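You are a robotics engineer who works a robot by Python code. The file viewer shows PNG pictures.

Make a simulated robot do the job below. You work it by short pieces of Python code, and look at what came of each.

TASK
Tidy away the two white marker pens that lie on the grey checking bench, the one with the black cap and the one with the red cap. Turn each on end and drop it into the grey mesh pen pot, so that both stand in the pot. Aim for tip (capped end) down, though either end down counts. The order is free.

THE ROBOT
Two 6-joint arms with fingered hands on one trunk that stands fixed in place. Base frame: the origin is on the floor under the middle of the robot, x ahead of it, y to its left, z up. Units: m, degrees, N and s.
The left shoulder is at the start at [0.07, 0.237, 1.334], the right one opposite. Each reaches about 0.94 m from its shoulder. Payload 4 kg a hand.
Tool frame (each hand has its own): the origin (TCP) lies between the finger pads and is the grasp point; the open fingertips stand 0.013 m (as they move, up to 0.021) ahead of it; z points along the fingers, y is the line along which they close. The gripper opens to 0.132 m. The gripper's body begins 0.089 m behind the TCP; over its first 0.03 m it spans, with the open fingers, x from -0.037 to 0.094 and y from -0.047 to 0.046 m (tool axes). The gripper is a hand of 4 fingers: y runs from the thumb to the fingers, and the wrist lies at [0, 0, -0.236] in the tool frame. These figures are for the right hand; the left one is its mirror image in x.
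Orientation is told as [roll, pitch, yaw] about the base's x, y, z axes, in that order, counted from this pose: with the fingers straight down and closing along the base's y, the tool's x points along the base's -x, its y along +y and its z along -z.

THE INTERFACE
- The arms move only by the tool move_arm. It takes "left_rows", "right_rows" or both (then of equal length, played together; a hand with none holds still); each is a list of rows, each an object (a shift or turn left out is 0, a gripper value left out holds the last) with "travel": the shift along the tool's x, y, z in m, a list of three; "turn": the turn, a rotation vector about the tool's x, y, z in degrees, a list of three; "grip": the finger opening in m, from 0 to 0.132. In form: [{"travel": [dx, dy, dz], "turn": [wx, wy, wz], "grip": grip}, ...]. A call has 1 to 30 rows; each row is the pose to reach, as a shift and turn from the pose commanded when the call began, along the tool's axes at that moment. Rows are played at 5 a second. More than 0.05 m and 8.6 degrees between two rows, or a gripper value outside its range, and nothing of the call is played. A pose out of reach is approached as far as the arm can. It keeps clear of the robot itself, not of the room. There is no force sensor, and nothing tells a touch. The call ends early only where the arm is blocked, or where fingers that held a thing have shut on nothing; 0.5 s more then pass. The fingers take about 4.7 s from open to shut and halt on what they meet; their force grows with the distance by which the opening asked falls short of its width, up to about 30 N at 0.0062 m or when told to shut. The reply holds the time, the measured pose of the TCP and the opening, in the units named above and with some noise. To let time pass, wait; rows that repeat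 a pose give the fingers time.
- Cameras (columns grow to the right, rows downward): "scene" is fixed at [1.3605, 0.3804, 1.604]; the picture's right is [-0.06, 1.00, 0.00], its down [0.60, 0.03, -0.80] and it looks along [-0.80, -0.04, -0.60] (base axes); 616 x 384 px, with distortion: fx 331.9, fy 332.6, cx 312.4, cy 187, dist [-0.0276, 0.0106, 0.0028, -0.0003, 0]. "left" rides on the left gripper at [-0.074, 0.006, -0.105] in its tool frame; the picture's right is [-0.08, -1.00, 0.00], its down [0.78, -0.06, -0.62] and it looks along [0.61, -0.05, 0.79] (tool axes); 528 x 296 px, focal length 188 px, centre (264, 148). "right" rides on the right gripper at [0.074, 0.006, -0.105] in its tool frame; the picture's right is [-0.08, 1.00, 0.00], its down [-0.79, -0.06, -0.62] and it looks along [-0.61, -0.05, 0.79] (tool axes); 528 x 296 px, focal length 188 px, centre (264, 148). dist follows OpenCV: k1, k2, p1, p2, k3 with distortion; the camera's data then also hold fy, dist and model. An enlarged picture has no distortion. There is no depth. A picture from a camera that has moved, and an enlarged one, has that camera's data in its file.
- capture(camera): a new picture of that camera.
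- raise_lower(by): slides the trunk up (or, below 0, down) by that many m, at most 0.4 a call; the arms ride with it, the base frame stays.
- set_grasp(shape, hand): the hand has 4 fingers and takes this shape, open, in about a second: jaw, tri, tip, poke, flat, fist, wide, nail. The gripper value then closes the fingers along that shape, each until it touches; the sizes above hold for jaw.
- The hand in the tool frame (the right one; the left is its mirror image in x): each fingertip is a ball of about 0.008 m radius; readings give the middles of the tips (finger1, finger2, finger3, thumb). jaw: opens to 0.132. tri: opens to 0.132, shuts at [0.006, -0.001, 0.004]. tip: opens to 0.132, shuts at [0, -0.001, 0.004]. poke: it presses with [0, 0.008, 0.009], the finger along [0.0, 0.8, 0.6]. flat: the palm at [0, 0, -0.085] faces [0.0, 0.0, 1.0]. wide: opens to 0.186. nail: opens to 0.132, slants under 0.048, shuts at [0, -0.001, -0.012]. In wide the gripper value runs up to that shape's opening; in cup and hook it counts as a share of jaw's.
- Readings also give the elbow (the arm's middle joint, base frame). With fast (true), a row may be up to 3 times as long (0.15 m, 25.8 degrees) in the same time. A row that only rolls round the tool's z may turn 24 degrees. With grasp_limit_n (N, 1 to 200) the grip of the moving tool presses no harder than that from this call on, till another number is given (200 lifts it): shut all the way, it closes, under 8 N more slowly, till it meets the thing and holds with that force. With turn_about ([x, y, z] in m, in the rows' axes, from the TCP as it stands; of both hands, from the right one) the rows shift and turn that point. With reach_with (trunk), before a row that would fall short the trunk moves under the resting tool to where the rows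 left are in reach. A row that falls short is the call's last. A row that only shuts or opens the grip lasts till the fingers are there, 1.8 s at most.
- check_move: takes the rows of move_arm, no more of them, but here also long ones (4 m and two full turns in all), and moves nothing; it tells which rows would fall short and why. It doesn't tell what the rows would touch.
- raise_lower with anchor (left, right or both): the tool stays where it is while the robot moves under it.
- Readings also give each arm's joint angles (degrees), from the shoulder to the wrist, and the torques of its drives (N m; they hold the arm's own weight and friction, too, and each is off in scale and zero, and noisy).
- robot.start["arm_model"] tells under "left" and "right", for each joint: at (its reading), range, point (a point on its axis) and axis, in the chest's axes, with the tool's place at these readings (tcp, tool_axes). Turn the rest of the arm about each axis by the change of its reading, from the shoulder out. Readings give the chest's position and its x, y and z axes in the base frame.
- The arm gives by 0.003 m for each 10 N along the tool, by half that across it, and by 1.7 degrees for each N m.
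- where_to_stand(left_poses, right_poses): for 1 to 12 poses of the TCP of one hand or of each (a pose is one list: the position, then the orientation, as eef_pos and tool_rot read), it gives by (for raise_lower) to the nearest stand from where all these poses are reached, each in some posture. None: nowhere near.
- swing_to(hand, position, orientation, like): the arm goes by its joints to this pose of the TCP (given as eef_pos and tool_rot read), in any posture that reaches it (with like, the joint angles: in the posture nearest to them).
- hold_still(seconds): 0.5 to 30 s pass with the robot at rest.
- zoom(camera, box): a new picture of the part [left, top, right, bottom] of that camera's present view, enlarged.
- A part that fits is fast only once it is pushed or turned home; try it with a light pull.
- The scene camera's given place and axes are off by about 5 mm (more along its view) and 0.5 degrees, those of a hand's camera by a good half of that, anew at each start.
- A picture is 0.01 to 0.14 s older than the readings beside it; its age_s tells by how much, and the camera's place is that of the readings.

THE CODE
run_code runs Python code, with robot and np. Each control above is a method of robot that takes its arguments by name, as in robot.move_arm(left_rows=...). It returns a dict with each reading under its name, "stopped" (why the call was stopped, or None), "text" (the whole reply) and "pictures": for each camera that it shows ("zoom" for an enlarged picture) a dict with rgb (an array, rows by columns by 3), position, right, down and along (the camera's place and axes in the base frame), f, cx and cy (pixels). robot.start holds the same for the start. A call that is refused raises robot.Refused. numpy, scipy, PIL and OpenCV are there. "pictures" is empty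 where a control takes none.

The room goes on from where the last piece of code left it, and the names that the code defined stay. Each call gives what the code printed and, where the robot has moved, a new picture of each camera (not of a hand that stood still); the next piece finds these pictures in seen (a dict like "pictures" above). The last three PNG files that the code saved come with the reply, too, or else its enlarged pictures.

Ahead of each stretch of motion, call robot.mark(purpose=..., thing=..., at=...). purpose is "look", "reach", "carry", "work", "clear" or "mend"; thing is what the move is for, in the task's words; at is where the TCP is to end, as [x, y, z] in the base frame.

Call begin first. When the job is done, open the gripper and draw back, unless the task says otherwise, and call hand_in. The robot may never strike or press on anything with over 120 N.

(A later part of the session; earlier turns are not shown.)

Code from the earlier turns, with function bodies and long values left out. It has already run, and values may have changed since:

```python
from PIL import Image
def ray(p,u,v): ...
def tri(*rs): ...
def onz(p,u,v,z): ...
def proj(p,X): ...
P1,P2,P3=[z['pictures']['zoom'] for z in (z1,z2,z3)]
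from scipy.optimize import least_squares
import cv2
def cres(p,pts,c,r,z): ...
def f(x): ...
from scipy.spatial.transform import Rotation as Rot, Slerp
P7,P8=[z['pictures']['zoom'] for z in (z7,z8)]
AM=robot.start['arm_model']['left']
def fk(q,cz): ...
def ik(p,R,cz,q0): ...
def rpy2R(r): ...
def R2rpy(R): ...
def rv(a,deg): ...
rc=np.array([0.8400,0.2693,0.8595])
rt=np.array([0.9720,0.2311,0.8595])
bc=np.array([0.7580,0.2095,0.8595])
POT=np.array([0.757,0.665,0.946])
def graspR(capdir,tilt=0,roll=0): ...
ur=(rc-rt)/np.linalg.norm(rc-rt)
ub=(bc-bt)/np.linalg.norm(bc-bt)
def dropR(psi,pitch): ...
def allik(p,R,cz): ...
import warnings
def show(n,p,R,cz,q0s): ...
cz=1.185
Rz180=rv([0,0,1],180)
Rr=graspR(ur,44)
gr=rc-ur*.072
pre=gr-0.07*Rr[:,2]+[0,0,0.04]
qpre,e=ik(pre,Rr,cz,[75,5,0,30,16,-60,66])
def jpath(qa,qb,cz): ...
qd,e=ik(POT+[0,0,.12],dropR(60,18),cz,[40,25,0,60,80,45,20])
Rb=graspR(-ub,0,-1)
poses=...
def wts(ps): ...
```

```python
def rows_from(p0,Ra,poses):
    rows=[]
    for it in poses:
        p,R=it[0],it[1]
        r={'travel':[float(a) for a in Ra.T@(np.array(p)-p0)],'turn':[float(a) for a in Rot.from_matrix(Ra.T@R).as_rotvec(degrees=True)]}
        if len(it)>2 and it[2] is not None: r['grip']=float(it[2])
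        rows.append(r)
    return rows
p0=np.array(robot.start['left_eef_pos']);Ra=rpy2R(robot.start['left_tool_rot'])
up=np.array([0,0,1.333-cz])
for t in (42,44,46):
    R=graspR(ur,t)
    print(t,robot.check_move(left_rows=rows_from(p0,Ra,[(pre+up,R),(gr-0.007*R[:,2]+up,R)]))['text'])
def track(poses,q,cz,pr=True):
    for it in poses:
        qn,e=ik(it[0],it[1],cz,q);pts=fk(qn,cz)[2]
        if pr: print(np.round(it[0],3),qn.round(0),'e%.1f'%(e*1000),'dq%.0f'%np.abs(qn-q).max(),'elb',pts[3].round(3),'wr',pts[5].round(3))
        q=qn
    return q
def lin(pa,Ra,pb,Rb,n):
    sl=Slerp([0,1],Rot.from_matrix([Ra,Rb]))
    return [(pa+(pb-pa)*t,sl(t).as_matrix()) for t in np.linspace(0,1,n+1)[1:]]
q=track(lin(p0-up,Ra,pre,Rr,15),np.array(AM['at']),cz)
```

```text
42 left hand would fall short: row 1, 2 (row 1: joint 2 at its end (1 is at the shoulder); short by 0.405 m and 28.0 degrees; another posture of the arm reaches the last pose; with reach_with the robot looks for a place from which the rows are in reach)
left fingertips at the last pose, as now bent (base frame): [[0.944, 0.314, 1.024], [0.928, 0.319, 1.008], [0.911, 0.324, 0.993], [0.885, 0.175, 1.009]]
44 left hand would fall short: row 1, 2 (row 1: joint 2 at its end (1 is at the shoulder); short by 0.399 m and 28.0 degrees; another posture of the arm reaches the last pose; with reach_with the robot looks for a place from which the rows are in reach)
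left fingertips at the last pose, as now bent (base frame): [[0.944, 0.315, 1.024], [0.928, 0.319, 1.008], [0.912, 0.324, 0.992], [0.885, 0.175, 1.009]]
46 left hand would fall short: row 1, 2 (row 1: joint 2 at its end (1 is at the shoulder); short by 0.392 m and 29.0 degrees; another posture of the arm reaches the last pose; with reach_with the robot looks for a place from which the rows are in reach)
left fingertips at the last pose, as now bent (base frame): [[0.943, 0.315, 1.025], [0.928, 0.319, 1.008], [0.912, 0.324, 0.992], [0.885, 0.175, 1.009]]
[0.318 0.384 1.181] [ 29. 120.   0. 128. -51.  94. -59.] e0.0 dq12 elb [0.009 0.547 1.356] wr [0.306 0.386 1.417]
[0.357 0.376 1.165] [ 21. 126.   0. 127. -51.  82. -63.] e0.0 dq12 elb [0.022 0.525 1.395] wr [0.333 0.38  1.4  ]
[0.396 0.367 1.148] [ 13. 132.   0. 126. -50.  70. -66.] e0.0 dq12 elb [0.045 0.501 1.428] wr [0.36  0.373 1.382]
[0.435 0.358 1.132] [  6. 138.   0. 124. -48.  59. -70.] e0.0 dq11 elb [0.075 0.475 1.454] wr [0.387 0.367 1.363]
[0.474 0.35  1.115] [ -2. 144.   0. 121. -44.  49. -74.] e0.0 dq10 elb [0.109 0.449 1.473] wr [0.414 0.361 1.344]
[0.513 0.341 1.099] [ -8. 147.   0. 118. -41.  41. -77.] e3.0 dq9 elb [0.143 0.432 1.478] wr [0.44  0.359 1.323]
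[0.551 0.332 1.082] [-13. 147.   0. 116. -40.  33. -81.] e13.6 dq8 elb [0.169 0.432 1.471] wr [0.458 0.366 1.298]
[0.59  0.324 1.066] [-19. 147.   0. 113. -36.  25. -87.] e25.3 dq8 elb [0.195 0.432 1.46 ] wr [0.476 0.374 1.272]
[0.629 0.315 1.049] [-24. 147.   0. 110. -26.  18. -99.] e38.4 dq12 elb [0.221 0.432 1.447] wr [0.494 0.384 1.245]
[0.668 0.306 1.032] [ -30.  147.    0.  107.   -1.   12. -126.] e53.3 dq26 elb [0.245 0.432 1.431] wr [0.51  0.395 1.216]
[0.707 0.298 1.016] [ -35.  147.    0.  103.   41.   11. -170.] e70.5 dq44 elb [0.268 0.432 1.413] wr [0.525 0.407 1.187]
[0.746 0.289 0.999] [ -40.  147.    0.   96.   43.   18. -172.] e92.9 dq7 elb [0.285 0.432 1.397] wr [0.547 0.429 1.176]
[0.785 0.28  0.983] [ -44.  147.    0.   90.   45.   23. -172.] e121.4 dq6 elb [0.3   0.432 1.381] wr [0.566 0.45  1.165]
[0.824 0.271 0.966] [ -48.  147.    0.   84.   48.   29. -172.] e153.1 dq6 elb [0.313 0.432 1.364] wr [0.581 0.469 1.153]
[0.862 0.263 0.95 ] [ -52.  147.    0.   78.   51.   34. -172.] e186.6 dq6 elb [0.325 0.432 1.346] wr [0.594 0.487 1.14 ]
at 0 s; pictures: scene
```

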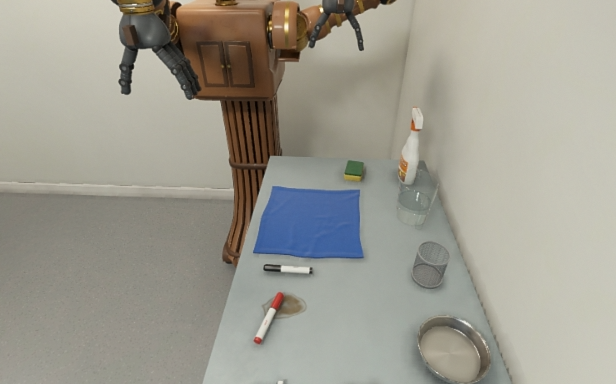

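```python
def flip(q):
    q=np.array(q,float);q[4]+= -180 if q[4]>0 else 180;q[5]*=-1;q[6]+= -180 if q[6]>0 else 180;return q
qpre2=flip(qpre);print(qpre2)
jpath(AM['at'],qpre2,cz)
print('descent')
q=track(lin(pre,Rr,gr-0.007*Rr[:,2],Rr,4),qpre2,cz)
print('lift')
lift=gr+[-0.02,0.03,0.09]
q=track(lin(gr-0.007*Rr[:,2],Rr,lift,Rr,4),q,cz)
for a in (50,60,65):
  for b in (18,24,30):
    for h in (.04,.10):
      show(f'{a},{b},{h}',POT+[0.006,0.01,h],dropR(a,b),cz,[[40,25,0,60,-100,-45,-160]])
qd,e=ik(POT+[0,0,.11],dropR(60,26),cz,[40,25,0,60,-100,-45,-160]);print(qd,e)
jpath(q,qd,cz)
```

```text
[  55.6263    7.3131    0.       58.0235 -160.7907   72.2402 -109.5202]
0.0 [0.279 0.392 1.198] elb [0.005 0.564 1.32 ] wr [0.279 0.392 1.434] dev 0.0 x [-1.  0. -0.]
0.1 [0.354 0.414 1.208] elb [0.041 0.585 1.269] wr [0.301 0.437 1.438] dev 0.053 x [-0.97  0.04 -0.23]
0.2 [0.426 0.439 1.217] elb [0.082 0.594 1.219] wr [0.329 0.481 1.428] dev 0.105 x [-0.9   0.03 -0.43]
0.3 [0.496 0.465 1.218] elb [0.126 0.591 1.17 ] wr [0.364 0.52  1.407] dev 0.151 x [-0.82 -0.   -0.57]
0.4 [0.564 0.487 1.207] elb [0.173 0.576 1.126] wr [0.408 0.547 1.374] dev 0.188 x [-0.74 -0.05 -0.67]
0.5 [0.629 0.499 1.181] elb [0.219 0.549 1.088] wr [0.458 0.559 1.333] dev 0.21 x [-0.68 -0.1  -0.73]
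0.6 [0.692 0.496 1.143] elb [0.263 0.511 1.056] wr [0.513 0.552 1.287] dev 0.213 x [-0.65 -0.12 -0.76]
0.7 [0.75  0.471 1.095] elb [0.303 0.464 1.032] wr [0.57  0.524 1.239] dev 0.194 x [-0.64 -0.1  -0.76]
0.8 [0.8   0.423 1.043] elb [0.337 0.408 1.017] wr [0.624 0.473 1.193] dev 0.151 x [-0.66 -0.05 -0.75]
0.9 [0.838 0.353 0.993] elb [0.363 0.347 1.01 ] wr [0.671 0.4   1.152] dev 0.086 x [-0.68  0.05 -0.73]
1.0 [0.862 0.263 0.95 ] elb [0.381 0.282 1.011] wr [0.705 0.308 1.12 ] dev 0.0 x [-0.69  0.2  -0.69]
descent
[0.873 0.26  0.929] [  56.    7.    0.   53. -161.   68. -111.] e0.0 dq5 elb [0.384 0.278 1.015] wr [0.715 0.305 1.099]
[0.883 0.257 0.907] [  58.    6.    0.   46. -161.   63. -112.] e0.0 dq6 elb [0.388 0.275 1.023] wr [0.726 0.302 1.077]
[0.894 0.254 0.886] [  60.    6.    0.   38. -160.   58. -114.] e0.0 dq8 elb [0.395 0.271 1.036] wr [0.736 0.299 1.056]
[0.904 0.251 0.865] [  65.    5.    0.   26. -159.   50. -117.] e0.0 dq12 elb [0.406 0.268 1.062] wr [0.747 0.296 1.035]
lift
[0.901 0.258 0.886] [  63.    6.    0.   33. -160.   55. -116.] e0.0 dq7 elb [0.401 0.273 1.051] wr [0.743 0.303 1.056]
[0.897 0.265 0.907] [  62.    7.    0.   38. -160.   59. -115.] e0.0 dq5 elb [0.399 0.278 1.047] wr [0.739 0.311 1.077]
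[0.893 0.272 0.928] [  62.    7.    0.   42. -160.   63. -114.] e0.0 dq4 elb [0.398 0.282 1.046] wr [0.735 0.318 1.098]
[0.889 0.279 0.95 ] [  62.    8.    0.   45. -159.   66. -113.] e0.0 dq3 elb [0.398 0.287 1.048] wr [0.731 0.325 1.12 ]
50,18,0.04 d=0.668 | [  39.   26.    0.   46. -103.  -38. -152.] e=0.0 elb z 0.953 wr [0.618 0.503 0.913]
50,18,0.1 d=0.646 | [  38.   28.    0.   57.  -89.  -36. -168.] e=0.0 elb z 0.956 wr [0.618 0.503 0.973]
50,24,0.04 d=0.685 | [  43.   25.    0.   36. -120.  -43. -136.] e=0.0 elb z 0.968 wr [0.624 0.51  0.89 ]
50,24,0.1 d=0.661 | [  40.   27.    0.   50. -106.  -38. -152.] e=0.0 elb z 0.961 wr [0.624 0.51  0.95 ]
50,30,0.04 d=0.704 | [  55.   24.    0.   10. -140.  -57. -118.] e=0.9 elb z 1.023 wr [0.63  0.518 0.869]
50,30,0.1 d=0.679 | [  44.   26.    0.   40. -122.  -44. -137.] e=0.0 elb z 0.975 wr [0.631 0.518 0.928]
60,18,0.04 d=0.686 | [  47.   22.    0.   35. -106.  -48. -154.] e=0.0 elb z 0.979 wr [0.651 0.48  0.913]
60,18,0.1 d=0.664 | [  45.   24.    0.   48.  -94.  -45. -169.] e=0.0 elb z 0.973 wr [0.651 0.48  0.973]
60,24,0.04 d=0.702 | [  56.   21.    0.   14. -124.  -56. -136.] e=0.0 elb z 1.023 wr [0.655 0.488 0.89 ]
60,24,0.1 d=0.679 | [  47.   23.    0.   40. -108.  -48. -155.] e=0.0 elb z 0.984 wr [0.655 0.488 0.95 ]
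60,30,0.04 d=0.720 | [  57.   22.    0.   10. -131.  -60. -130.] e=11.7 elb z 1.028 wr [0.647 0.494 0.879]
60,30,0.1 d=0.695 | [  52.   23.    0.   27. -123.  -54. -141.] e=0.0 elb z 1.008 wr [0.661 0.498 0.928]
65,18,0.04 d=0.698 | [  53.   20.    0.   23. -110.  -54. -151.] e=0.0 elb z 1.009 wr [0.668 0.471 0.913]
65,18,0.1 d=0.676 | [  49.   22.    0.   41.  -98.  -50. -168.] e=0.0 elb z 0.990 wr [0.668 0.471 0.973]
65,24,0.04 d=0.713 | [  59.   20.    0.   10. -122.  -59. -139.] e=7.2 elb z 1.037 wr [0.663 0.478 0.896]
65,24,0.1 d=0.690 | [  52.   21.    0.   32. -111.  -54. -155.] e=0.0 elb z 1.005 wr [0.672 0.479 0.95 ]
65,30,0.04 d=0.730 | [  57.   21.    0.   10. -127.  -61. -135.] e=18.5 elb z 1.031 wr [0.654 0.484 0.884]
65,30,0.1 d=0.706 | [  62.   21.    0.   10. -128.  -62. -138.] e=2.3 elb z 1.054 wr [0.674 0.489 0.93 ]
[  44.901    23.0285    0.       44.1976 -108.103   -48.6703 -156.9251] 2.5905357091339926e-11
0.0 [0.889 0.279 0.95 ] elb [0.398 0.287 1.048] wr [0.731 0.325 1.12 ] dev 0.0 x [-0.69  0.2  -0.69]
0.1 [0.914 0.295 0.963] elb [0.393 0.297 1.039] wr [0.727 0.341 1.1  ] dev 0.03 x [-0.55  0.18 -0.81]
0.2 [0.932 0.318 0.98 ] elb [0.387 0.306 1.03 ] wr [0.722 0.357 1.082] dev 0.058 x [-0.41  0.16 -0.9 ]
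0.3 [0.942 0.348 0.999] elb [0.38  0.315 1.021] wr [0.716 0.373 1.064] dev 0.08 x [-0.25  0.15 -0.96]
0.4 [0.943 0.385 1.019] elb [0.373 0.324 1.013] wr [0.709 0.389 1.046] dev 0.097 x [-0.11  0.14 -0.98]
0.5 [0.936 0.428 1.036] elb [0.366 0.333 1.006] wr [0.701 0.404 1.029] dev 0.106 x [ 0.02  0.15 -0.99]
0.6 [0.918 0.476 1.051] elb [0.358 0.342 0.998] wr [0.692 0.42  1.012] dev 0.106 x [ 0.12  0.18 -0.98]
0.7 [0.891 0.526 1.06 ] elb [0.35  0.351 0.992] wr [0.683 0.435 0.996] dev 0.095 x [ 0.2   0.22 -0.95]
0.8 [0.855 0.576 1.065] elb [0.342 0.359 0.985] wr [0.673 0.451 0.981] dev 0.074 x [ 0.24  0.28 -0.93]
0.9 [0.81  0.623 1.063] elb [0.334 0.368 0.979] wr [0.662 0.466 0.966] dev 0.042 x [ 0.25  0.33 -0.91]
1.0 [0.757 0.665 1.056] elb [0.325 0.377 0.974] wr [0.651 0.481 0.952] dev 0.0 x [ 0.22  0.38 -0.9 ]
at 0 s; pictures: none, as the robot has not moved
```

```python
def brief(r):
    for k in ('stopped','time_s','left_eef_pos','left_tool_rot','left_width','left_fingertips','left_joint angles','left_joint torques','left_elbow','chest position'):
        print(k,r.get(k))
fl=lambda v:[float(a) for a in v]
pre2=gr-0.10*Rr[:,2]+[0,0,0.06]
q2,e=ik(pre2,Rr,cz,qpre2);print(pre2,q2,e)
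robot.mark(purpose='reach',thing='white marker pen with the red cap',at=fl(gr-0.007*Rr[:,2]))
r=robot.raise_lower(by=-0.148);print(r['stopped'],r['chest position'])
r=robot.set_grasp(shape='tip',hand='left');brief(r)
try:
    r=robot.swing_to(hand='left',position=fl(pre2),orientation=fl(R2rpy(Rr)),like=fl(q2));print(r['text'])
except robot.Refused as ex: print('refused',ex)
```

```text
[0.8424 0.2686 0.9914] [  55.2057    8.5356    0.       66.2342 -160.2019   79.7414 -107.3531] 1.5957144343326415e-09
None [0.0003, 0.0006, 1.1864]
stopped None
time_s 3.3
left_eef_pos [0.2805, 0.3919, 1.1984]
left_tool_rot [0.0, -0.1, 0.0]
left_width 0.1316
left_fingertips [[-0.0235, 0.1005, -0.0096], [0.0003, 0.0741, 0.0053], [0.023, 0.099, -0.0096], [0.0005, -0.0758, 0.004]]
left_joint angles [37.6, 114.3, 0.0, 128.6, -48.7, 105.9, -53.8]
left_joint torques [2.72, 11.2, -0.62, -5.33, -0.05, -0.08, -0.11]
left_elbow [0.0057, 0.5637, 1.3222]
chest position [0.0018, 0.0008, 1.186]
time_s: 9.5
left_eef_pos: [0.8415, 0.2684, 0.9911]
left_tool_rot: [0.0, -44.0, -16.2]
left_width: 0.1316
left_shape: tip
left_fingertips: [[-0.0226, 0.1036, -0.0126], [0.0003, 0.0741, 0.0053], [0.0234, 0.101, -0.0109], [0.0005, -0.0758, 0.004]]
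left_joint angles: [55.1, 8.5, 0.0, 66.6, -160.2, 79.9, -107.3]
left_joint torques: [24.97, 1.78, -0.37, 8.35, 0.15, -0.73, -0.12]
left_elbow: [0.38, 0.2895, 1.0089]
right_eef_pos: [0.6787, 0.0128, 1.1974]
right_tool_rot: [-0.1, 0.1, 0.0]
right_width: 0.132
right_shape: jaw
right_fingertips: [[0.0233, 0.0744, 0.0053], [0.0001, 0.0741, 0.0051], [-0.023, 0.0732, 0.0051], [-0.0003, -0.0746, 0.0038]]
right_joint angles: [107.4, -20.8, 0.0, 9.3, 6.7, -115.6, -67.1]
right_joint torques: [23.47, 2.22, 0.11, 9.1, -0.4, -0.47, -0.35]
right_elbow: [0.3782, -0.1068, 1.3153]
trunk travel left (down, up): [-0.668, 0.272]
chest position: [0.0019, 0.0008, 1.1856]
chest axes: [[1.0, 0.0001, -0.0004], [-0.0001, 1.0, -0.0001], [0.0004, 0.0001, 1.0]]
at 10 s; pictures: scene, right, left
```

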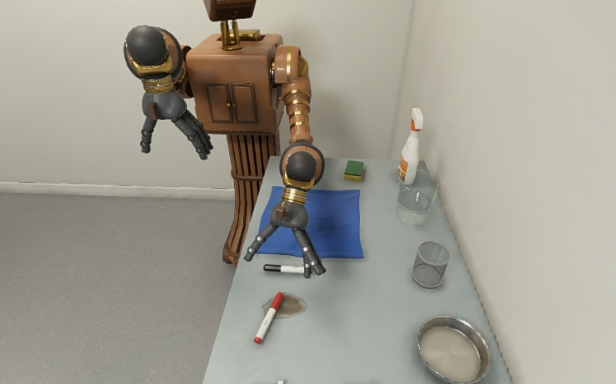

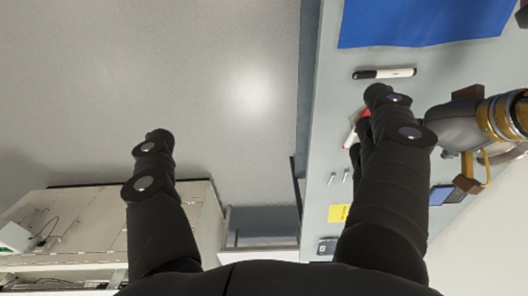

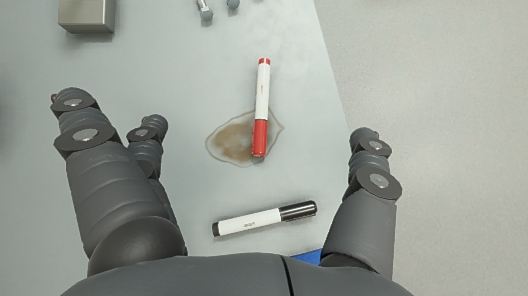

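```python
cmd_p,cmd_R=pre2.copy(),Rr.copy()
L1=seen['left'];Rg1=seen['right']
A1=robot.zoom(camera='left',box=[190,50,330,170])['pictures']['zoom']
A2=robot.zoom(camera='left',box=[200,180,330,255])['pictures']['zoom']
A3=robot.zoom(camera='scene',box=[230,130,350,285])['pictures']['zoom']
```

```text
at 10 s; pictures: 037_zoom.png, 038_zoom.png, 039_zoom.png
```

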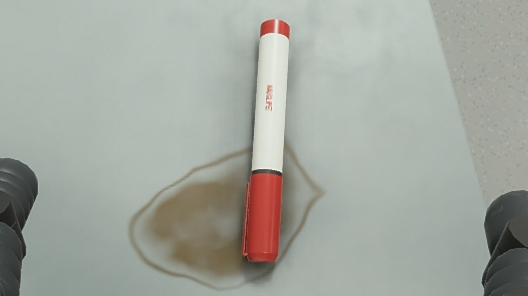

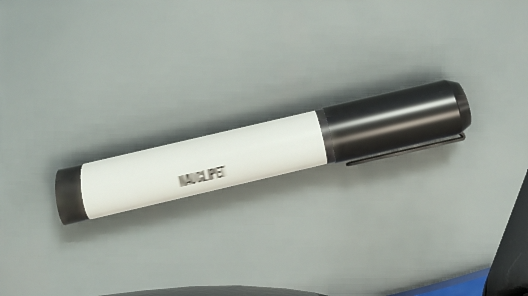

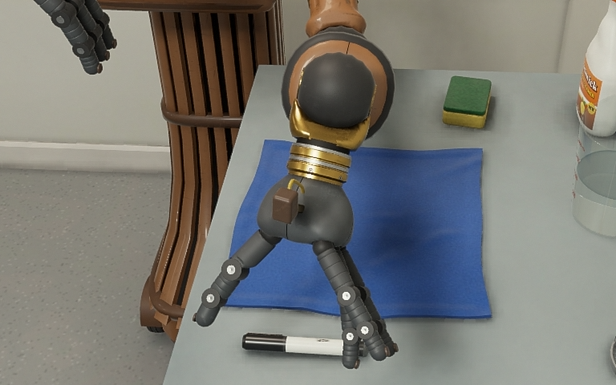

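```python
A4=robot.zoom(camera='right',box=[400,70,528,210])['pictures']['zoom']
A5=robot.zoom(camera='right',box=[340,50,430,100])['pictures']['zoom']
A6=robot.zoom(camera='scene',box=[250,40,350,190])['pictures']['zoom']
```

```text
at 10 s; pictures: 040_zoom.png, 041_zoom.png, 042_zoom.png
```

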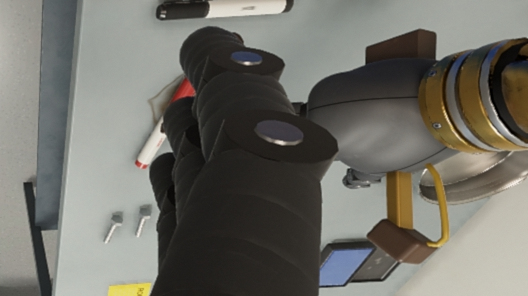

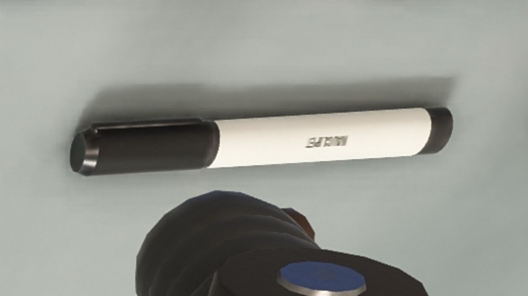

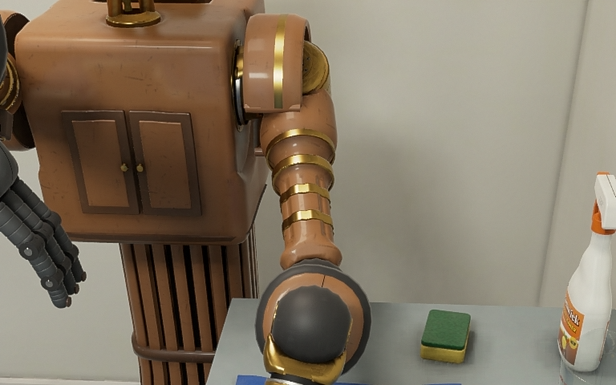

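```python
for n,uv in [('rc',(261,258)),('rseam',(267,172)),('rtseam',(274.5,38)),('rt',(275.5,24))]:
    print(n,onz(A1,*uv,0.8595))
for n,uv in [('bc',(465,102)),('bseam',(321,137)),('btseam',(85,191)),('bt',(60,197))]:
    print(n,onz(A2,*uv,0.8595))
print('bseam',tri(ray(A2,321,137),ray(P7,238,179)),tri(ray(A2,321,137),ray(A5,213,144)))
print('btseam',tri(ray(A2,85,191),ray(P7,527,196)),tri(ray(A2,85,191),ray(A5,420,132)))
print('rseam',tri(ray(A1,267,170),ray(P8,326,141)))
print('rtseam',tri(ray(A1,274.5,39),ray(P8,241,314)))
# stain corner on the bench
print('stain',tri(ray(A1,326,193),ray(P8,260,117)),tri(ray(A1,326,193),ray(P3,182,178)))
# fingertips check
r_=r
Rm=rpy2R(r['left_tool_rot']);pm=np.array(r['left_eef_pos'])
for t in r['left_fingertips']:
    X=pm+Rm@np.array(t);print(X,proj(A3,X),proj(L1,X))
pts=fk(r['left_joint angles'],1.1856)[2]
for s_ in (0,0.05,0.08,0.1,0.15):
    X=pts[5]+(pts[3]-pts[5])/0.343*s_;w=(X-A3['position'])@A3['along'];print(s_,proj(A3,X),56/A3['f']*w)
# pen widths
def width(p,a,b,z=0.8595): return np.linalg.norm(onz(p,*a,z)-onz(p,*b,z))
print(width(A1,(255,130),(285,131)),width(A2,(315,111),(327,163)))
```

```text
rc [0.8393 0.2685 0.8595]
rseam [0.8864 0.2542 0.8595]
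rtseam [0.9639 0.2319 0.8595]
rt [0.9723 0.2294 0.8595]
bc [0.7537 0.2081 0.8595]
bseam [0.7542 0.2595 0.8595]
btseam [0.7561 0.3402 0.8595]
bt [0.7562 0.3486 0.8595]
bseam (array([0.7518, 0.2584, 0.8504]), [0.0004275664285106535, 0.00042756642851078273]) (array([0.7557, 0.2597, 0.8643]), [0.00021590471533984145, 0.00021590471533995136])
btseam (array([0.7557, 0.3399, 0.8548]), [0.001619982163289265, 0.0016199821632893493]) (array([0.7575, 0.3388, 0.8631]), [0.0007269190696321141, 0.0007269190696321066])
rseam (array([0.8876, 0.2546, 0.8591]), [0.000694557314845476, 0.0006945573148455173])
rtseam (array([0.9635, 0.2328, 0.8589]), [0.0008163953537061293, 0.0008163953537060728])
stain (array([0.8695, 0.2222, 0.8464]), [0.0009515513280662453, 0.0009515513280663156]) (array([0.8681, 0.223 , 0.8553]), [0.0001507736077151317, 0.0001507736077150196])
[0.8776 0.3658 1.0159] [377.0397 341.1866] [ 72.8186 105.7036]
[0.8655 0.3386 0.9871] [348.1153 349.7632] [156.3482 127.9236]
[0.8462 0.3722 0.9827] [384.8115 338.0764] [115.136  166.2644]
[0.8227 0.1949 0.9879] [204.9647 307.7187] [367.6815 142.6951]
0 [333.7164  83.9952] 0.05490649675646822
0.05 [334.4007  78.7025] 0.05824841410169024
0.08 [334.7749  75.8086] 0.060253564508823444
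0.1 [335.0107  73.984 ] 0.06159033144691225
0.15 [335.558   69.7513] 0.06493224879213426
0.017296513207749213 0.01768721483657717
at 10 s; pictures: none, as the robot has not moved
```

```python
def overlay(p,r,name,hands=('left',),extra=(),k=2):
    im=cv2.resize(np.ascontiguousarray(p['rgb']),None,fx=k,fy=k,interpolation=cv2.INTER_CUBIC)
    for h in hands:
        Rm=rpy2R(r[h+'_tool_rot']);pm=np.array(r[h+'_eef_pos'])
        for t in r[h+'_fingertips']:
            X=pm+Rm@np.array(t);d=X-p['position'];d/=np.linalg.norm(d)
            a=np.cross(d,[0.3,0.5,0.8]);a/=np.linalg.norm(a);b=np.cross(d,a)
            c=np.array([proj(p,X+0.008*(a*np.cos(t_)+b*np.sin(t_))) for t_ in np.linspace(0,6.28,30)])*k
            if np.abs(c).max()<1e4: cv2.polylines(im,[c.astype(np.int32)],True,(0,255,0),1)
    for X in extra:
        c=proj(p,X)*k;cv2.circle(im,(int(c[0]),int(c[1])),3,(255,0,255),-1)
    Image.fromarray(im).save(name)
B1=robot.zoom(camera='scene',box=[238,228,334,288])['pictures']['zoom']
B2=robot.zoom(camera='scene',box=[128,110,224,170])['pictures']['zoom']
B3=robot.zoom(camera='left',box=[40,60,420,240])['pictures']['zoom']
overlay(B1,r,'o1.png');overlay(B2,r,'o2.png',('right',));overlay(B3,r,'o3.png')
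```

```text
at 10 s; pictures: o1.png, o2.png, o3.png
```

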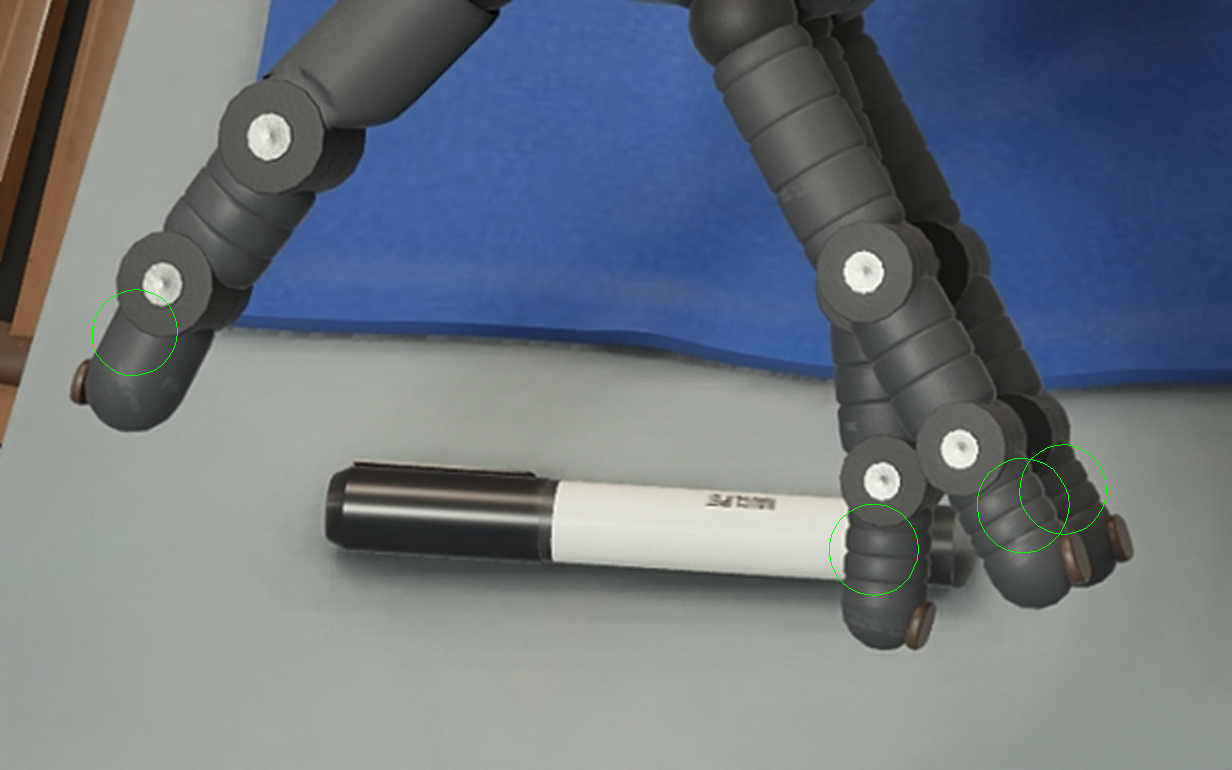

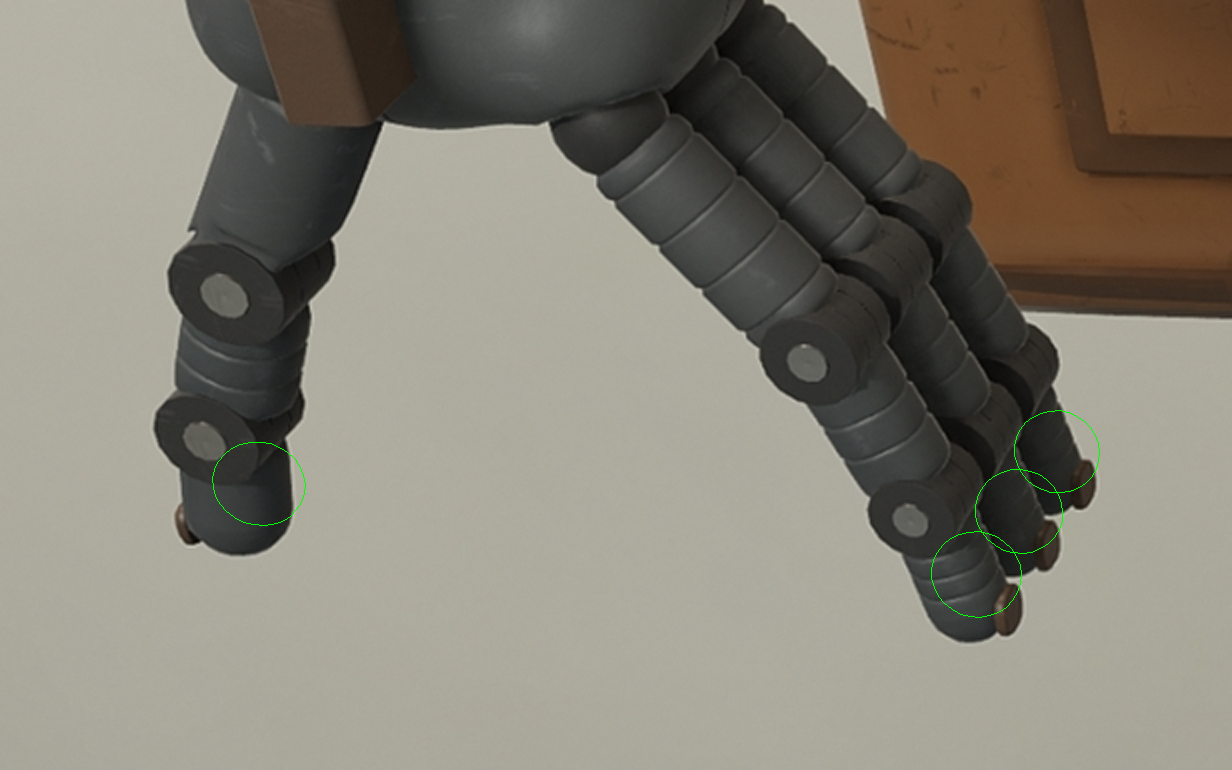

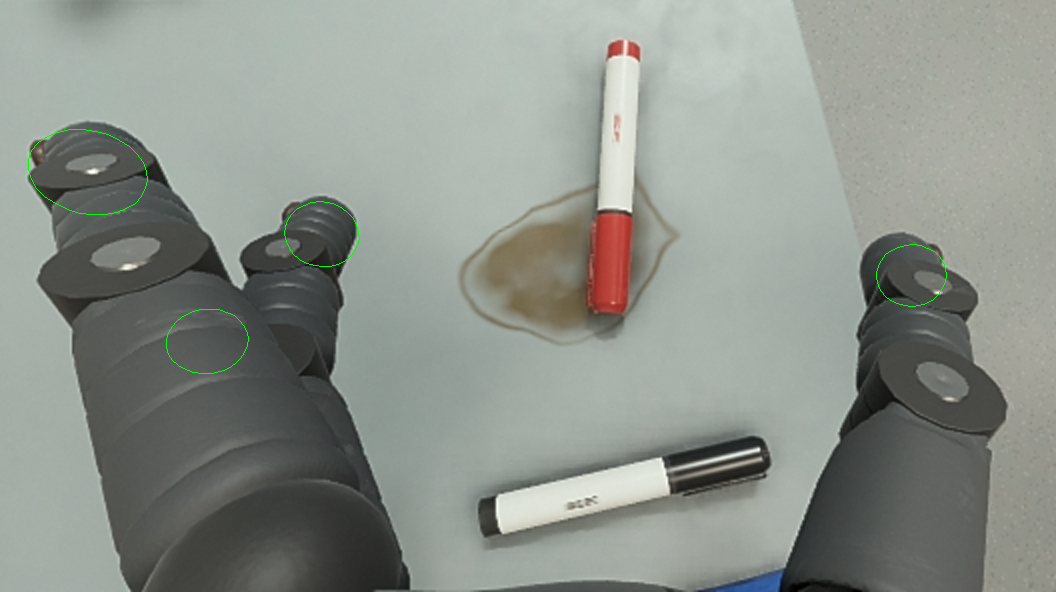

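```python
r1=r
def go(poses,check=True,**kw):
    global cmd_p,cmd_R,r
    rows=rows_from(cmd_p,cmd_R,poses)
    r=robot.move_arm(left_rows=rows,**kw)
    cmd_p,cmd_R=np.array(poses[-1][0]),np.array(poses[-1][1])
    brief(r);print('cmd',cmd_p,R2rpy(cmd_R))
    if r['stopped'] or 'short' in r['text']: print(r['text'])
    return r
def chk(poses):
    t=robot.check_move(left_rows=rows_from(cmd_p,cmd_R,poses))['text'];print(t);return 'short' not in t
def ease(n): 
    t=np.linspace(0,1,n+1)[1:];return t*t*(3-2*t)
near=gr-0.032*Rr[:,2]+[0,0,0.022]
n=12
poses=[(cmd_p+(near-cmd_p)*t,Rr,max(0.04,0.132-0.092*(i+1)/8)) for i,t in enumerate(ease(n))]
if chk(poses): go(poses)
```

```text
every row is in reach
left fingertips at the last pose, as now bent (base frame): [[0.924, 0.352, 0.929], [0.912, 0.326, 0.901], [0.893, 0.359, 0.896], [0.869, 0.182, 0.902]]
stopped None
time_s 12.5
left_eef_pos [0.8876, 0.2566, 0.9043]
left_tool_rot [-0.1, -44.0, -16.1]
left_width 0.0398
left_fingertips [[-0.0234, 0.0999, -0.0095], [0.0005, 0.0277, 0.0048], [0.0232, 0.0991, -0.0099], [0.0, -0.0283, 0.0032]]
left_joint angles [58.9, 6.0, 0.0, 44.2, -160.7, 62.0, -112.8]
left_joint torques [27.3, 1.54, -0.61, 9.55, 0.21, -0.7, -0.1]
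left_elbow [0.3905, 0.2726, 1.0258]
chest position [0.002, 0.0009, 1.1856]
cmd [0.8878 0.2555 0.9045] [ -0.     -44.     -16.1401]
at 13 s; pictures: scene, left
```

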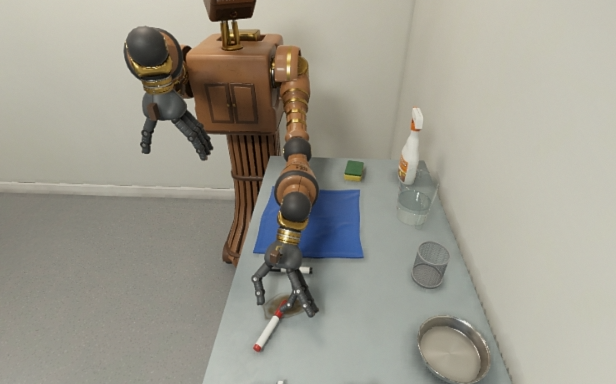

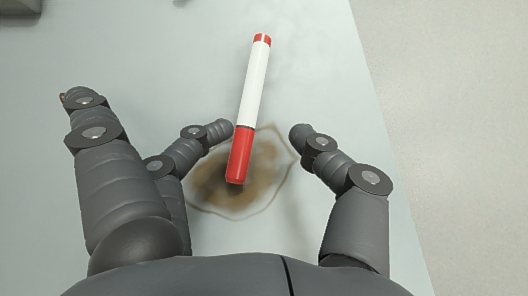

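```python
r2=r;L2=seen['left']
C1=robot.zoom(camera='scene',box=[235,255,345,360])['pictures']['zoom']
C2=robot.zoom(camera='left',box=[150,20,350,230])['pictures']['zoom']
C3=robot.zoom(camera='right',box=[320,50,528,200])['pictures']['zoom']
overlay(C1,r,'o1.png',extra=[rc,rt]);overlay(C2,r,'o2.png',extra=[rc,rt]);overlay(C3,r,'o3.png',extra=[rc,rt])
```

```text
at 13 s; pictures: o1.png, o2.png, o3.png
```

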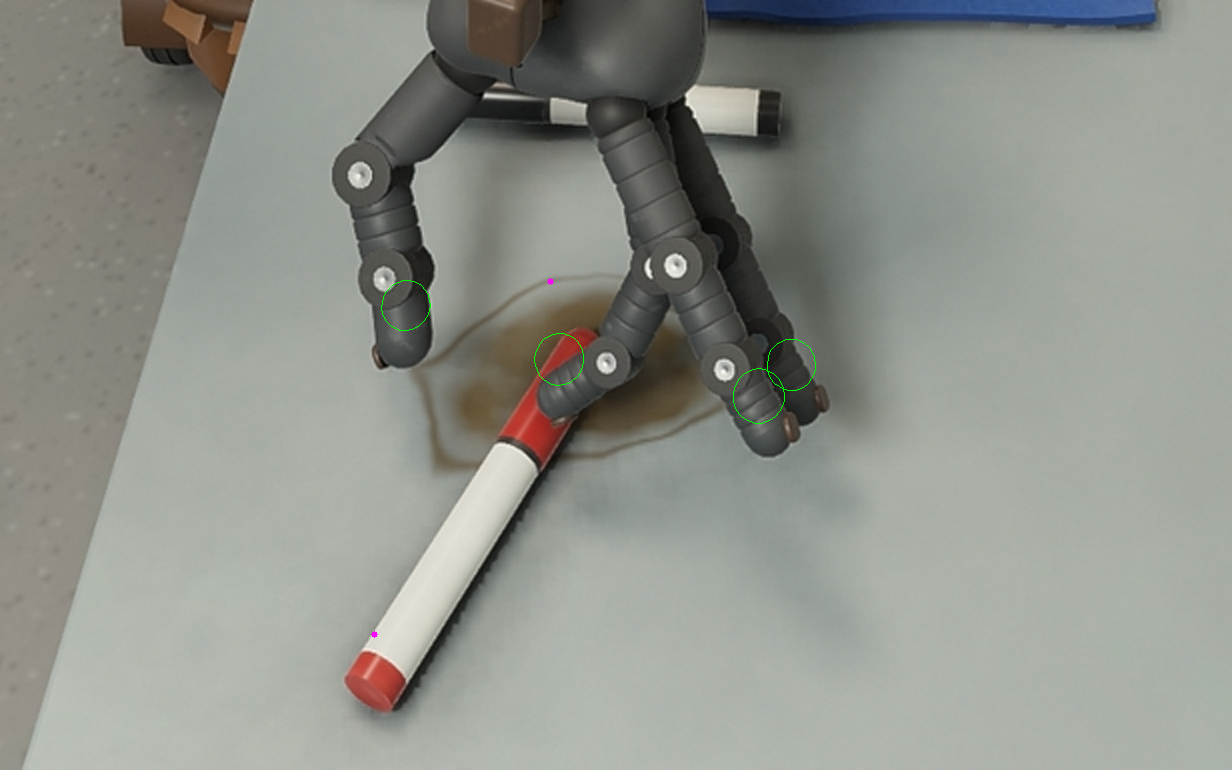

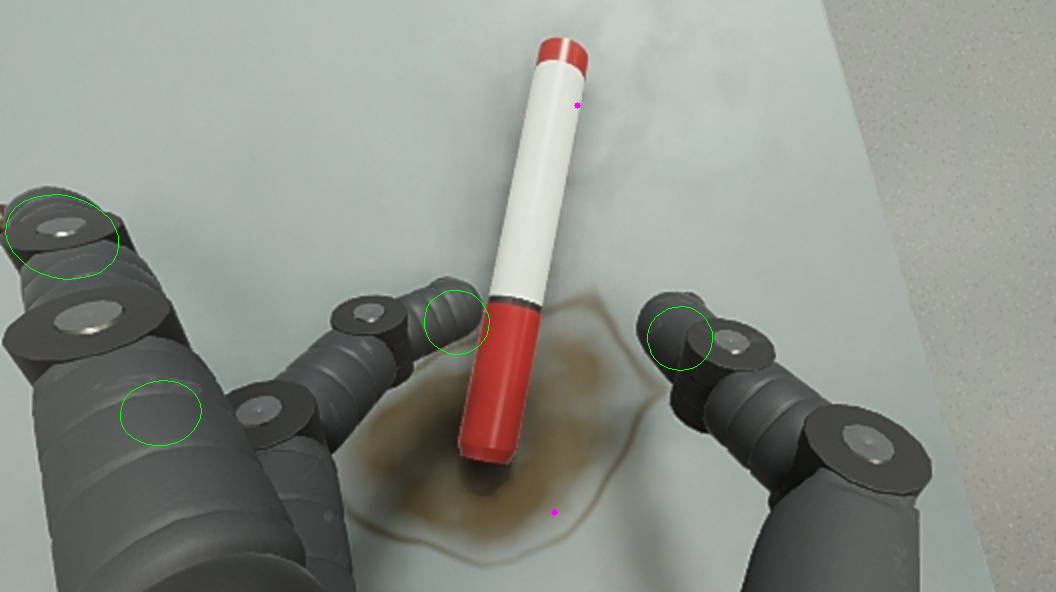

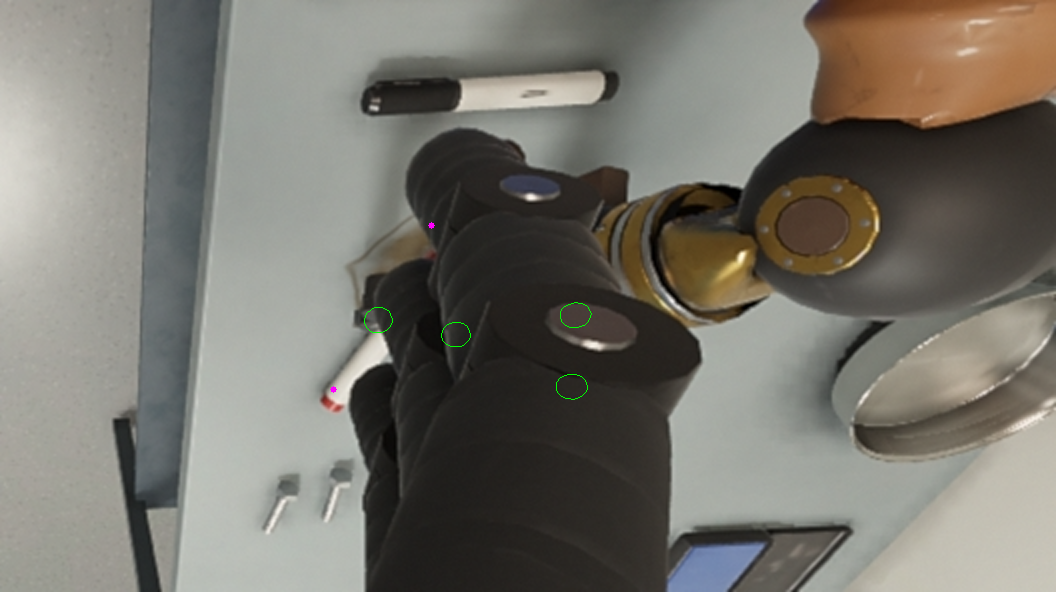

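```python
c=robot.capture(camera='left');L2b=c['pictures']['left'];print(c.get('time_s'))
print('diff',np.abs(L2b['rgb'].astype(int)-L2['rgb'].astype(int)).max(), (np.abs(L2b['rgb'].astype(int)-L2['rgb'].astype(int)).max(2)>50).sum())
def ortho(p,z,x0=0.80,x1=1.02,y0=0.19,y1=0.36,res=0.0004):
    xs=np.arange(x1,x0,-res);ys=np.arange(y1,y0,-res)
    X,Y=np.meshgrid(xs,ys,indexing='ij');D=np.stack([X,Y,np.full_like(X,z)],-1)-p['position']
    w=D@p['along'];u=p['cx']+p['f']*(D@p['right'])/w-0.5;v=p['cy']+p['f']*(D@p['down'])/w-0.5
    return cv2.remap(np.ascontiguousarray(p['rgb']),u.astype(np.float32),v.astype(np.float32),cv2.INTER_CUBIC)
Image.fromarray(np.hstack([ortho(p,0.85) for p in (A1,C2,C1)])).save('o1.png')
print('stain',tri(ray(A1,326,193),ray(C2,667/2,390/2)))
for n,a,b in [('cap',(487,452),(585,338)),('seam',(515,309),(519,455)),('tseam',(560,73),(382,668)),('tail',(564,50),(370,693))]:
    print(n,onz(C2,a[0]/2,a[1]/2,0.8595),onz(C1,b[0]/2,b[1]/2,0.8595),tri(ray(C2,a[0]/2,a[1]/2),ray(C1,b[0]/2,b[1]/2)))
D1=robot.zoom(camera='left',box=[180,110,320,225])['pictures']['zoom']
D2=robot.zoom(camera='scene',box=[245,295,305,355])['pictures']['zoom']
overlay(D1,r,'o2.png');overlay(D2,r,'o3.png')
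```

```text
None
diff 18 0
stain (array([0.8696, 0.2211, 0.846 ]), [3.7963056448931447e-06, 3.7963056449215194e-06])
cap [0.8634 0.2862 0.8595] [0.8624 0.2845 0.8595] (array([0.8637, 0.2854, 0.8618]), [0.0006148105293746504, 0.0006148105293746517])
seam [0.9069 0.2675 0.8595] [0.9082 0.2678 0.8595] (array([0.9072, 0.2675, 0.8579]), [1.408087375735966e-05, 1.4080873757451013e-05])
tseam [0.9849 0.2344 0.8595] [0.9826 0.2354 0.8595] (array([0.9836, 0.2352, 0.8615]), [0.0004973276008816845, 0.0004973276008816482])
tail [0.993  0.2311 0.8595] [0.9906 0.2331 0.8595] (array([0.9915, 0.2325, 0.8615]), [0.0009916900275768715, 0.0009916900275769708])
at 13 s; pictures: o1.png, o2.png, o3.png
```

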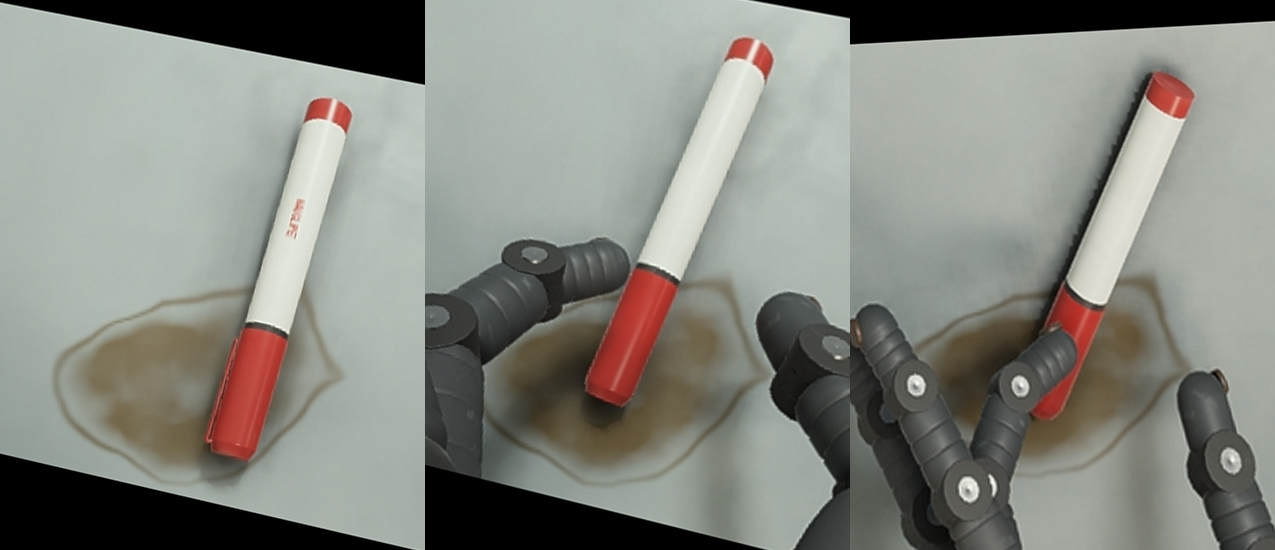

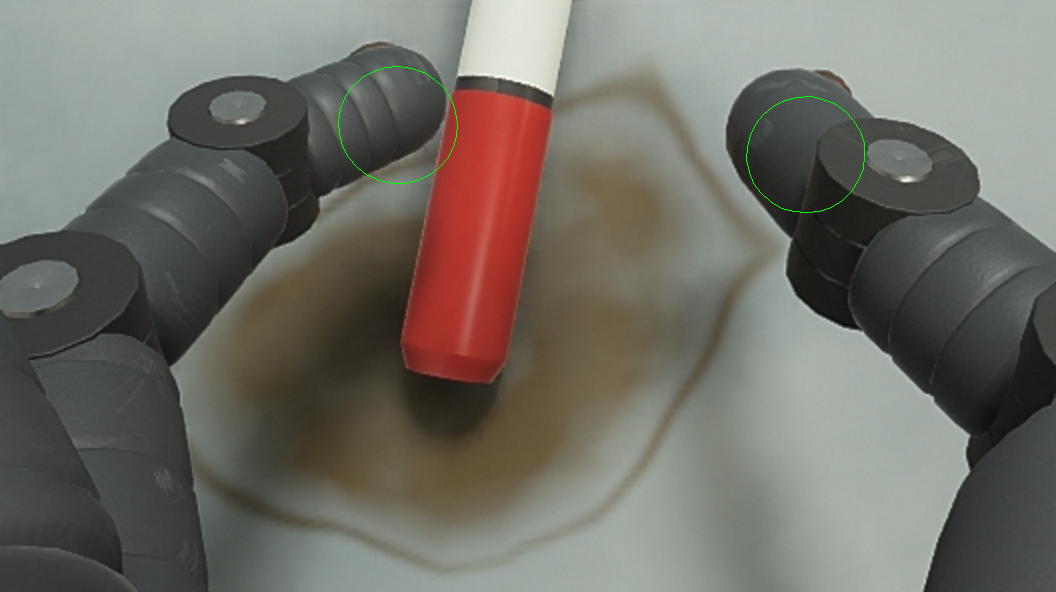

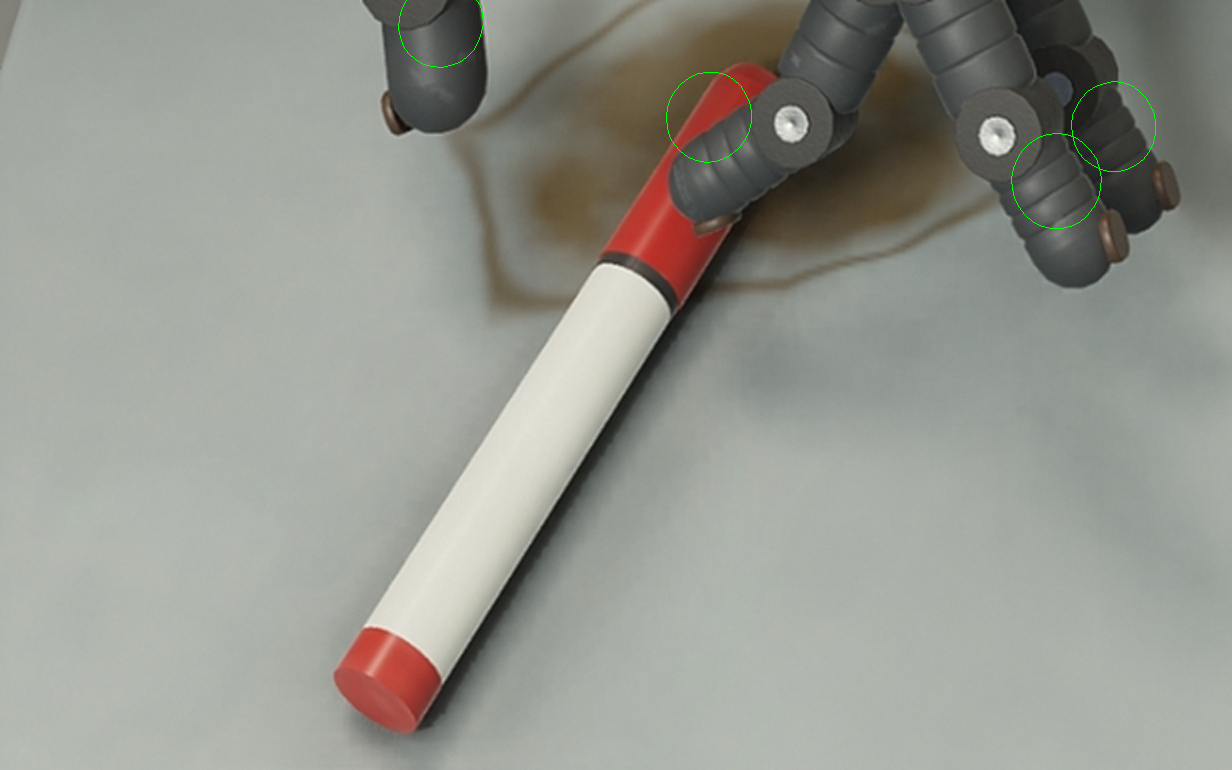

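```python
h=lambda u,v:(u/2,v/2)
obs=[] # (camera kind, picture, point name, uv, sigma px)
def add(kind,p,d,s=1.0,half=False):
    for k,uv in d.items(): obs.append((kind,p,k,np.array(uv)/(2 if half else 1),s))
add('s',B1,{'T1_3':(134,384),'T1_1':(884,608),'T1_0':(1033,564),'T1_2':(1079,547)},2.5,True)
add('l',B3,{'T1_3':(897,267),'T1_1':(321,227)},2,True)
add('s',B1,{'a_td':(162,284),'a_tm':(269,136),'a_2d':(882,481),'a_1d':(960,449),'a_1m':(863,271)},1.5,True)
add('l',B3,{'a_td':(932,282),'a_tm':(942,382),'a_2d':(283,248),'a_1d':(92,164),'a_1m':(125,255)},1.5,True)
add('s',D2,{'T2_3':(436,83),'T2_1':(711,178),'T2_0':(1072,243),'T2_2':(1131,194)},2.5,True)
add('l',D1,{'T2_3':(789,131),'T2_1':(388,99)},3,True)
add('s',C1,{'b_td':(384,279),'b_tm':(360,175),'b_2d':(606,363),'b_1d':(724,370),'b_1m':(676,265)},1,True)
add('l',C2,{'b_td':(731,342),'b_tm':(868,443),'b_2d':(369,313),'b_1d':(62,226),'b_1m':(88,317)},1.5,True)
add('s',P8,{'S1':(260,117),'Prs':(326,141),'Prt':(241,314)},2);add('r',P3,{'S1':(182,178),'Pbs':(240,69),'Pbt':(324,64),'Prs':(209,194),'Prt':(180,253)},1.2)
add('l',A1,{'S1':(326,193),'Prs':(267,171),'Prt':(274.5,39)},1.2)
add('l',D1,{'S1':(783,246),'S2':(650,62),'Qs':(505,88)},2.5,True);add('s',D2,{'S2':(490,316),'Qs':(634,292),'Qt':(403,657)},2.5,True)
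add('l',C2,{'Qt':(560,73)},1.5,True)
add('r',C3,{'S1':(347,267)},1.2,True)
add('s',P7,{'Pbs':(238,179),'Pbt':(527,196)},2);add('l',A2,{'Pbs':(321,137),'Pbt':(85,191)},2);add('r',A5,{'Pbs':(211,144),'Pbt':(420,132)},2)
cidx={'s':0,'l':1,'r':2}
names=sorted({o[2] for o in obs if o[2][0]!='T'})
init={n:tri(*[ray(o[1],*o[3]) for o in obs if o[2]==n])[0] for n in names}
known={}
for i,rr in ((1,r1),(2,r2)):
    for j,t in enumerate(rr['left_fingertips']): known[f'T{i}_{j}']=np.array(rr['left_eef_pos'])+rpy2R(rr['left_tool_rot'])@np.array(t)
def corr(p,c):
    M=np.c_[p['right'],p['down'],p['along']];M2=M@Rot.from_rotvec(c[3:6]).as_matrix()
    q=dict(p);q.update(position=p['position']+M@c[:3],right=M2[:,0],down=M2[:,1],along=M2[:,2],f=p['f']*(1+c[6]));q.pop('fy',None);return q
sig=np.array([[.005,.005,.008,.009,.009,.009,.005],[.003,.003,.004,.005,.005,.005,.005],[.003,.003,.004,.005,.005,.005,.005]])
pics=[];[pics.append(id(o[1])) for o in obs if o[0]!='s' and id(o[1]) not in pics]
def res(x):
    C=x[:21].reshape(3,7);zt=x[21];P=dict(zip(names,x[22:22+3*len(names)].reshape(-1,3)));P.update(known)
    N=x[22+3*len(names):].reshape(-1,3)
    out=[(C/sig).ravel(),N.ravel()/0.0007]
    for k,p,n,uv,s in obs:
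        X=P[n]+(N[pics.index(id(p))] if k!='s' else 0)
        out.append((proj(corr(p,C[cidx[k]]),X)-uv)/s)
    for n in names:
        if n[0]=='S': out.append([(P[n][2]-zt)/0.0003])
        if n[0]=='P': out.append([(P[n][2]-zt-0.0093)/0.0005])
    return np.concatenate(out)
x0=np.r_[np.zeros(21),0.85,np.concatenate([init[n] for n in names]),np.zeros(3*len(pics))]
s=least_squares(res,x0,x_scale=0.001);C=s.x[:21].reshape(3,7);print(C,s.x[21],2*s.cost,len(s.fun)-len(x0))
cov=np.linalg.inv(s.jac.T@s.jac);print('sd zt',cov[21,21]**.5)
P=dict(zip(names,s.x[22:22+3*len(names)].reshape(-1,3)))
for n in names:
    if n[0] in 'SPQ':print(n,P[n])
for p in (L1,A1,A2,B3,L2,C2,D1,L2b): print(p['position'],p['along'])
```

```text
[[-0.0034 -0.002   0.0073  0.007   0.0019  0.0002  0.0027]
 [ 0.0021  0.0029 -0.0027  0.0007 -0.0009 -0.0013  0.0002]
 [ 0.0013  0.0006 -0.0012 -0.0008  0.0022 -0.0041 -0.0011]] 0.8607837739447923 28.285404737487248 65
sd zt 0.001231018342592422
Pbs [0.7535 0.2588 0.8701]
Pbt [0.755  0.3371 0.8701]
Prs [0.8818 0.2541 0.8702]
Prt [0.9562 0.2329 0.87  ]
Qs [0.9031 0.2661 0.8704]
Qt [0.9756 0.2354 0.8713]
S1 [0.8652 0.2232 0.8608]
S2 [0.9041 0.2385 0.8608]
[0.8241 0.2791 1.1189] [ 0.0862 -0.0754 -0.9934]
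[0.8241 0.2791 1.1189] [ 0.0862 -0.0754 -0.9934]
[0.8241 0.2791 1.1189] [ 0.0862 -0.0754 -0.9934]
[0.8241 0.2791 1.1189] [ 0.0862 -0.0754 -0.9934]
[0.871  0.2678 1.0328] [ 0.0878 -0.0765 -0.9932]
[0.871  0.2678 1.0328] [ 0.0878 -0.0765 -0.9932]
[0.871  0.2678 1.0328] [ 0.0878 -0.0765 -0.9932]
[0.871  0.2678 1.0328] [ 0.0878 -0.0765 -0.9932]
at 13 s; pictures: none, as the robot has not moved
```

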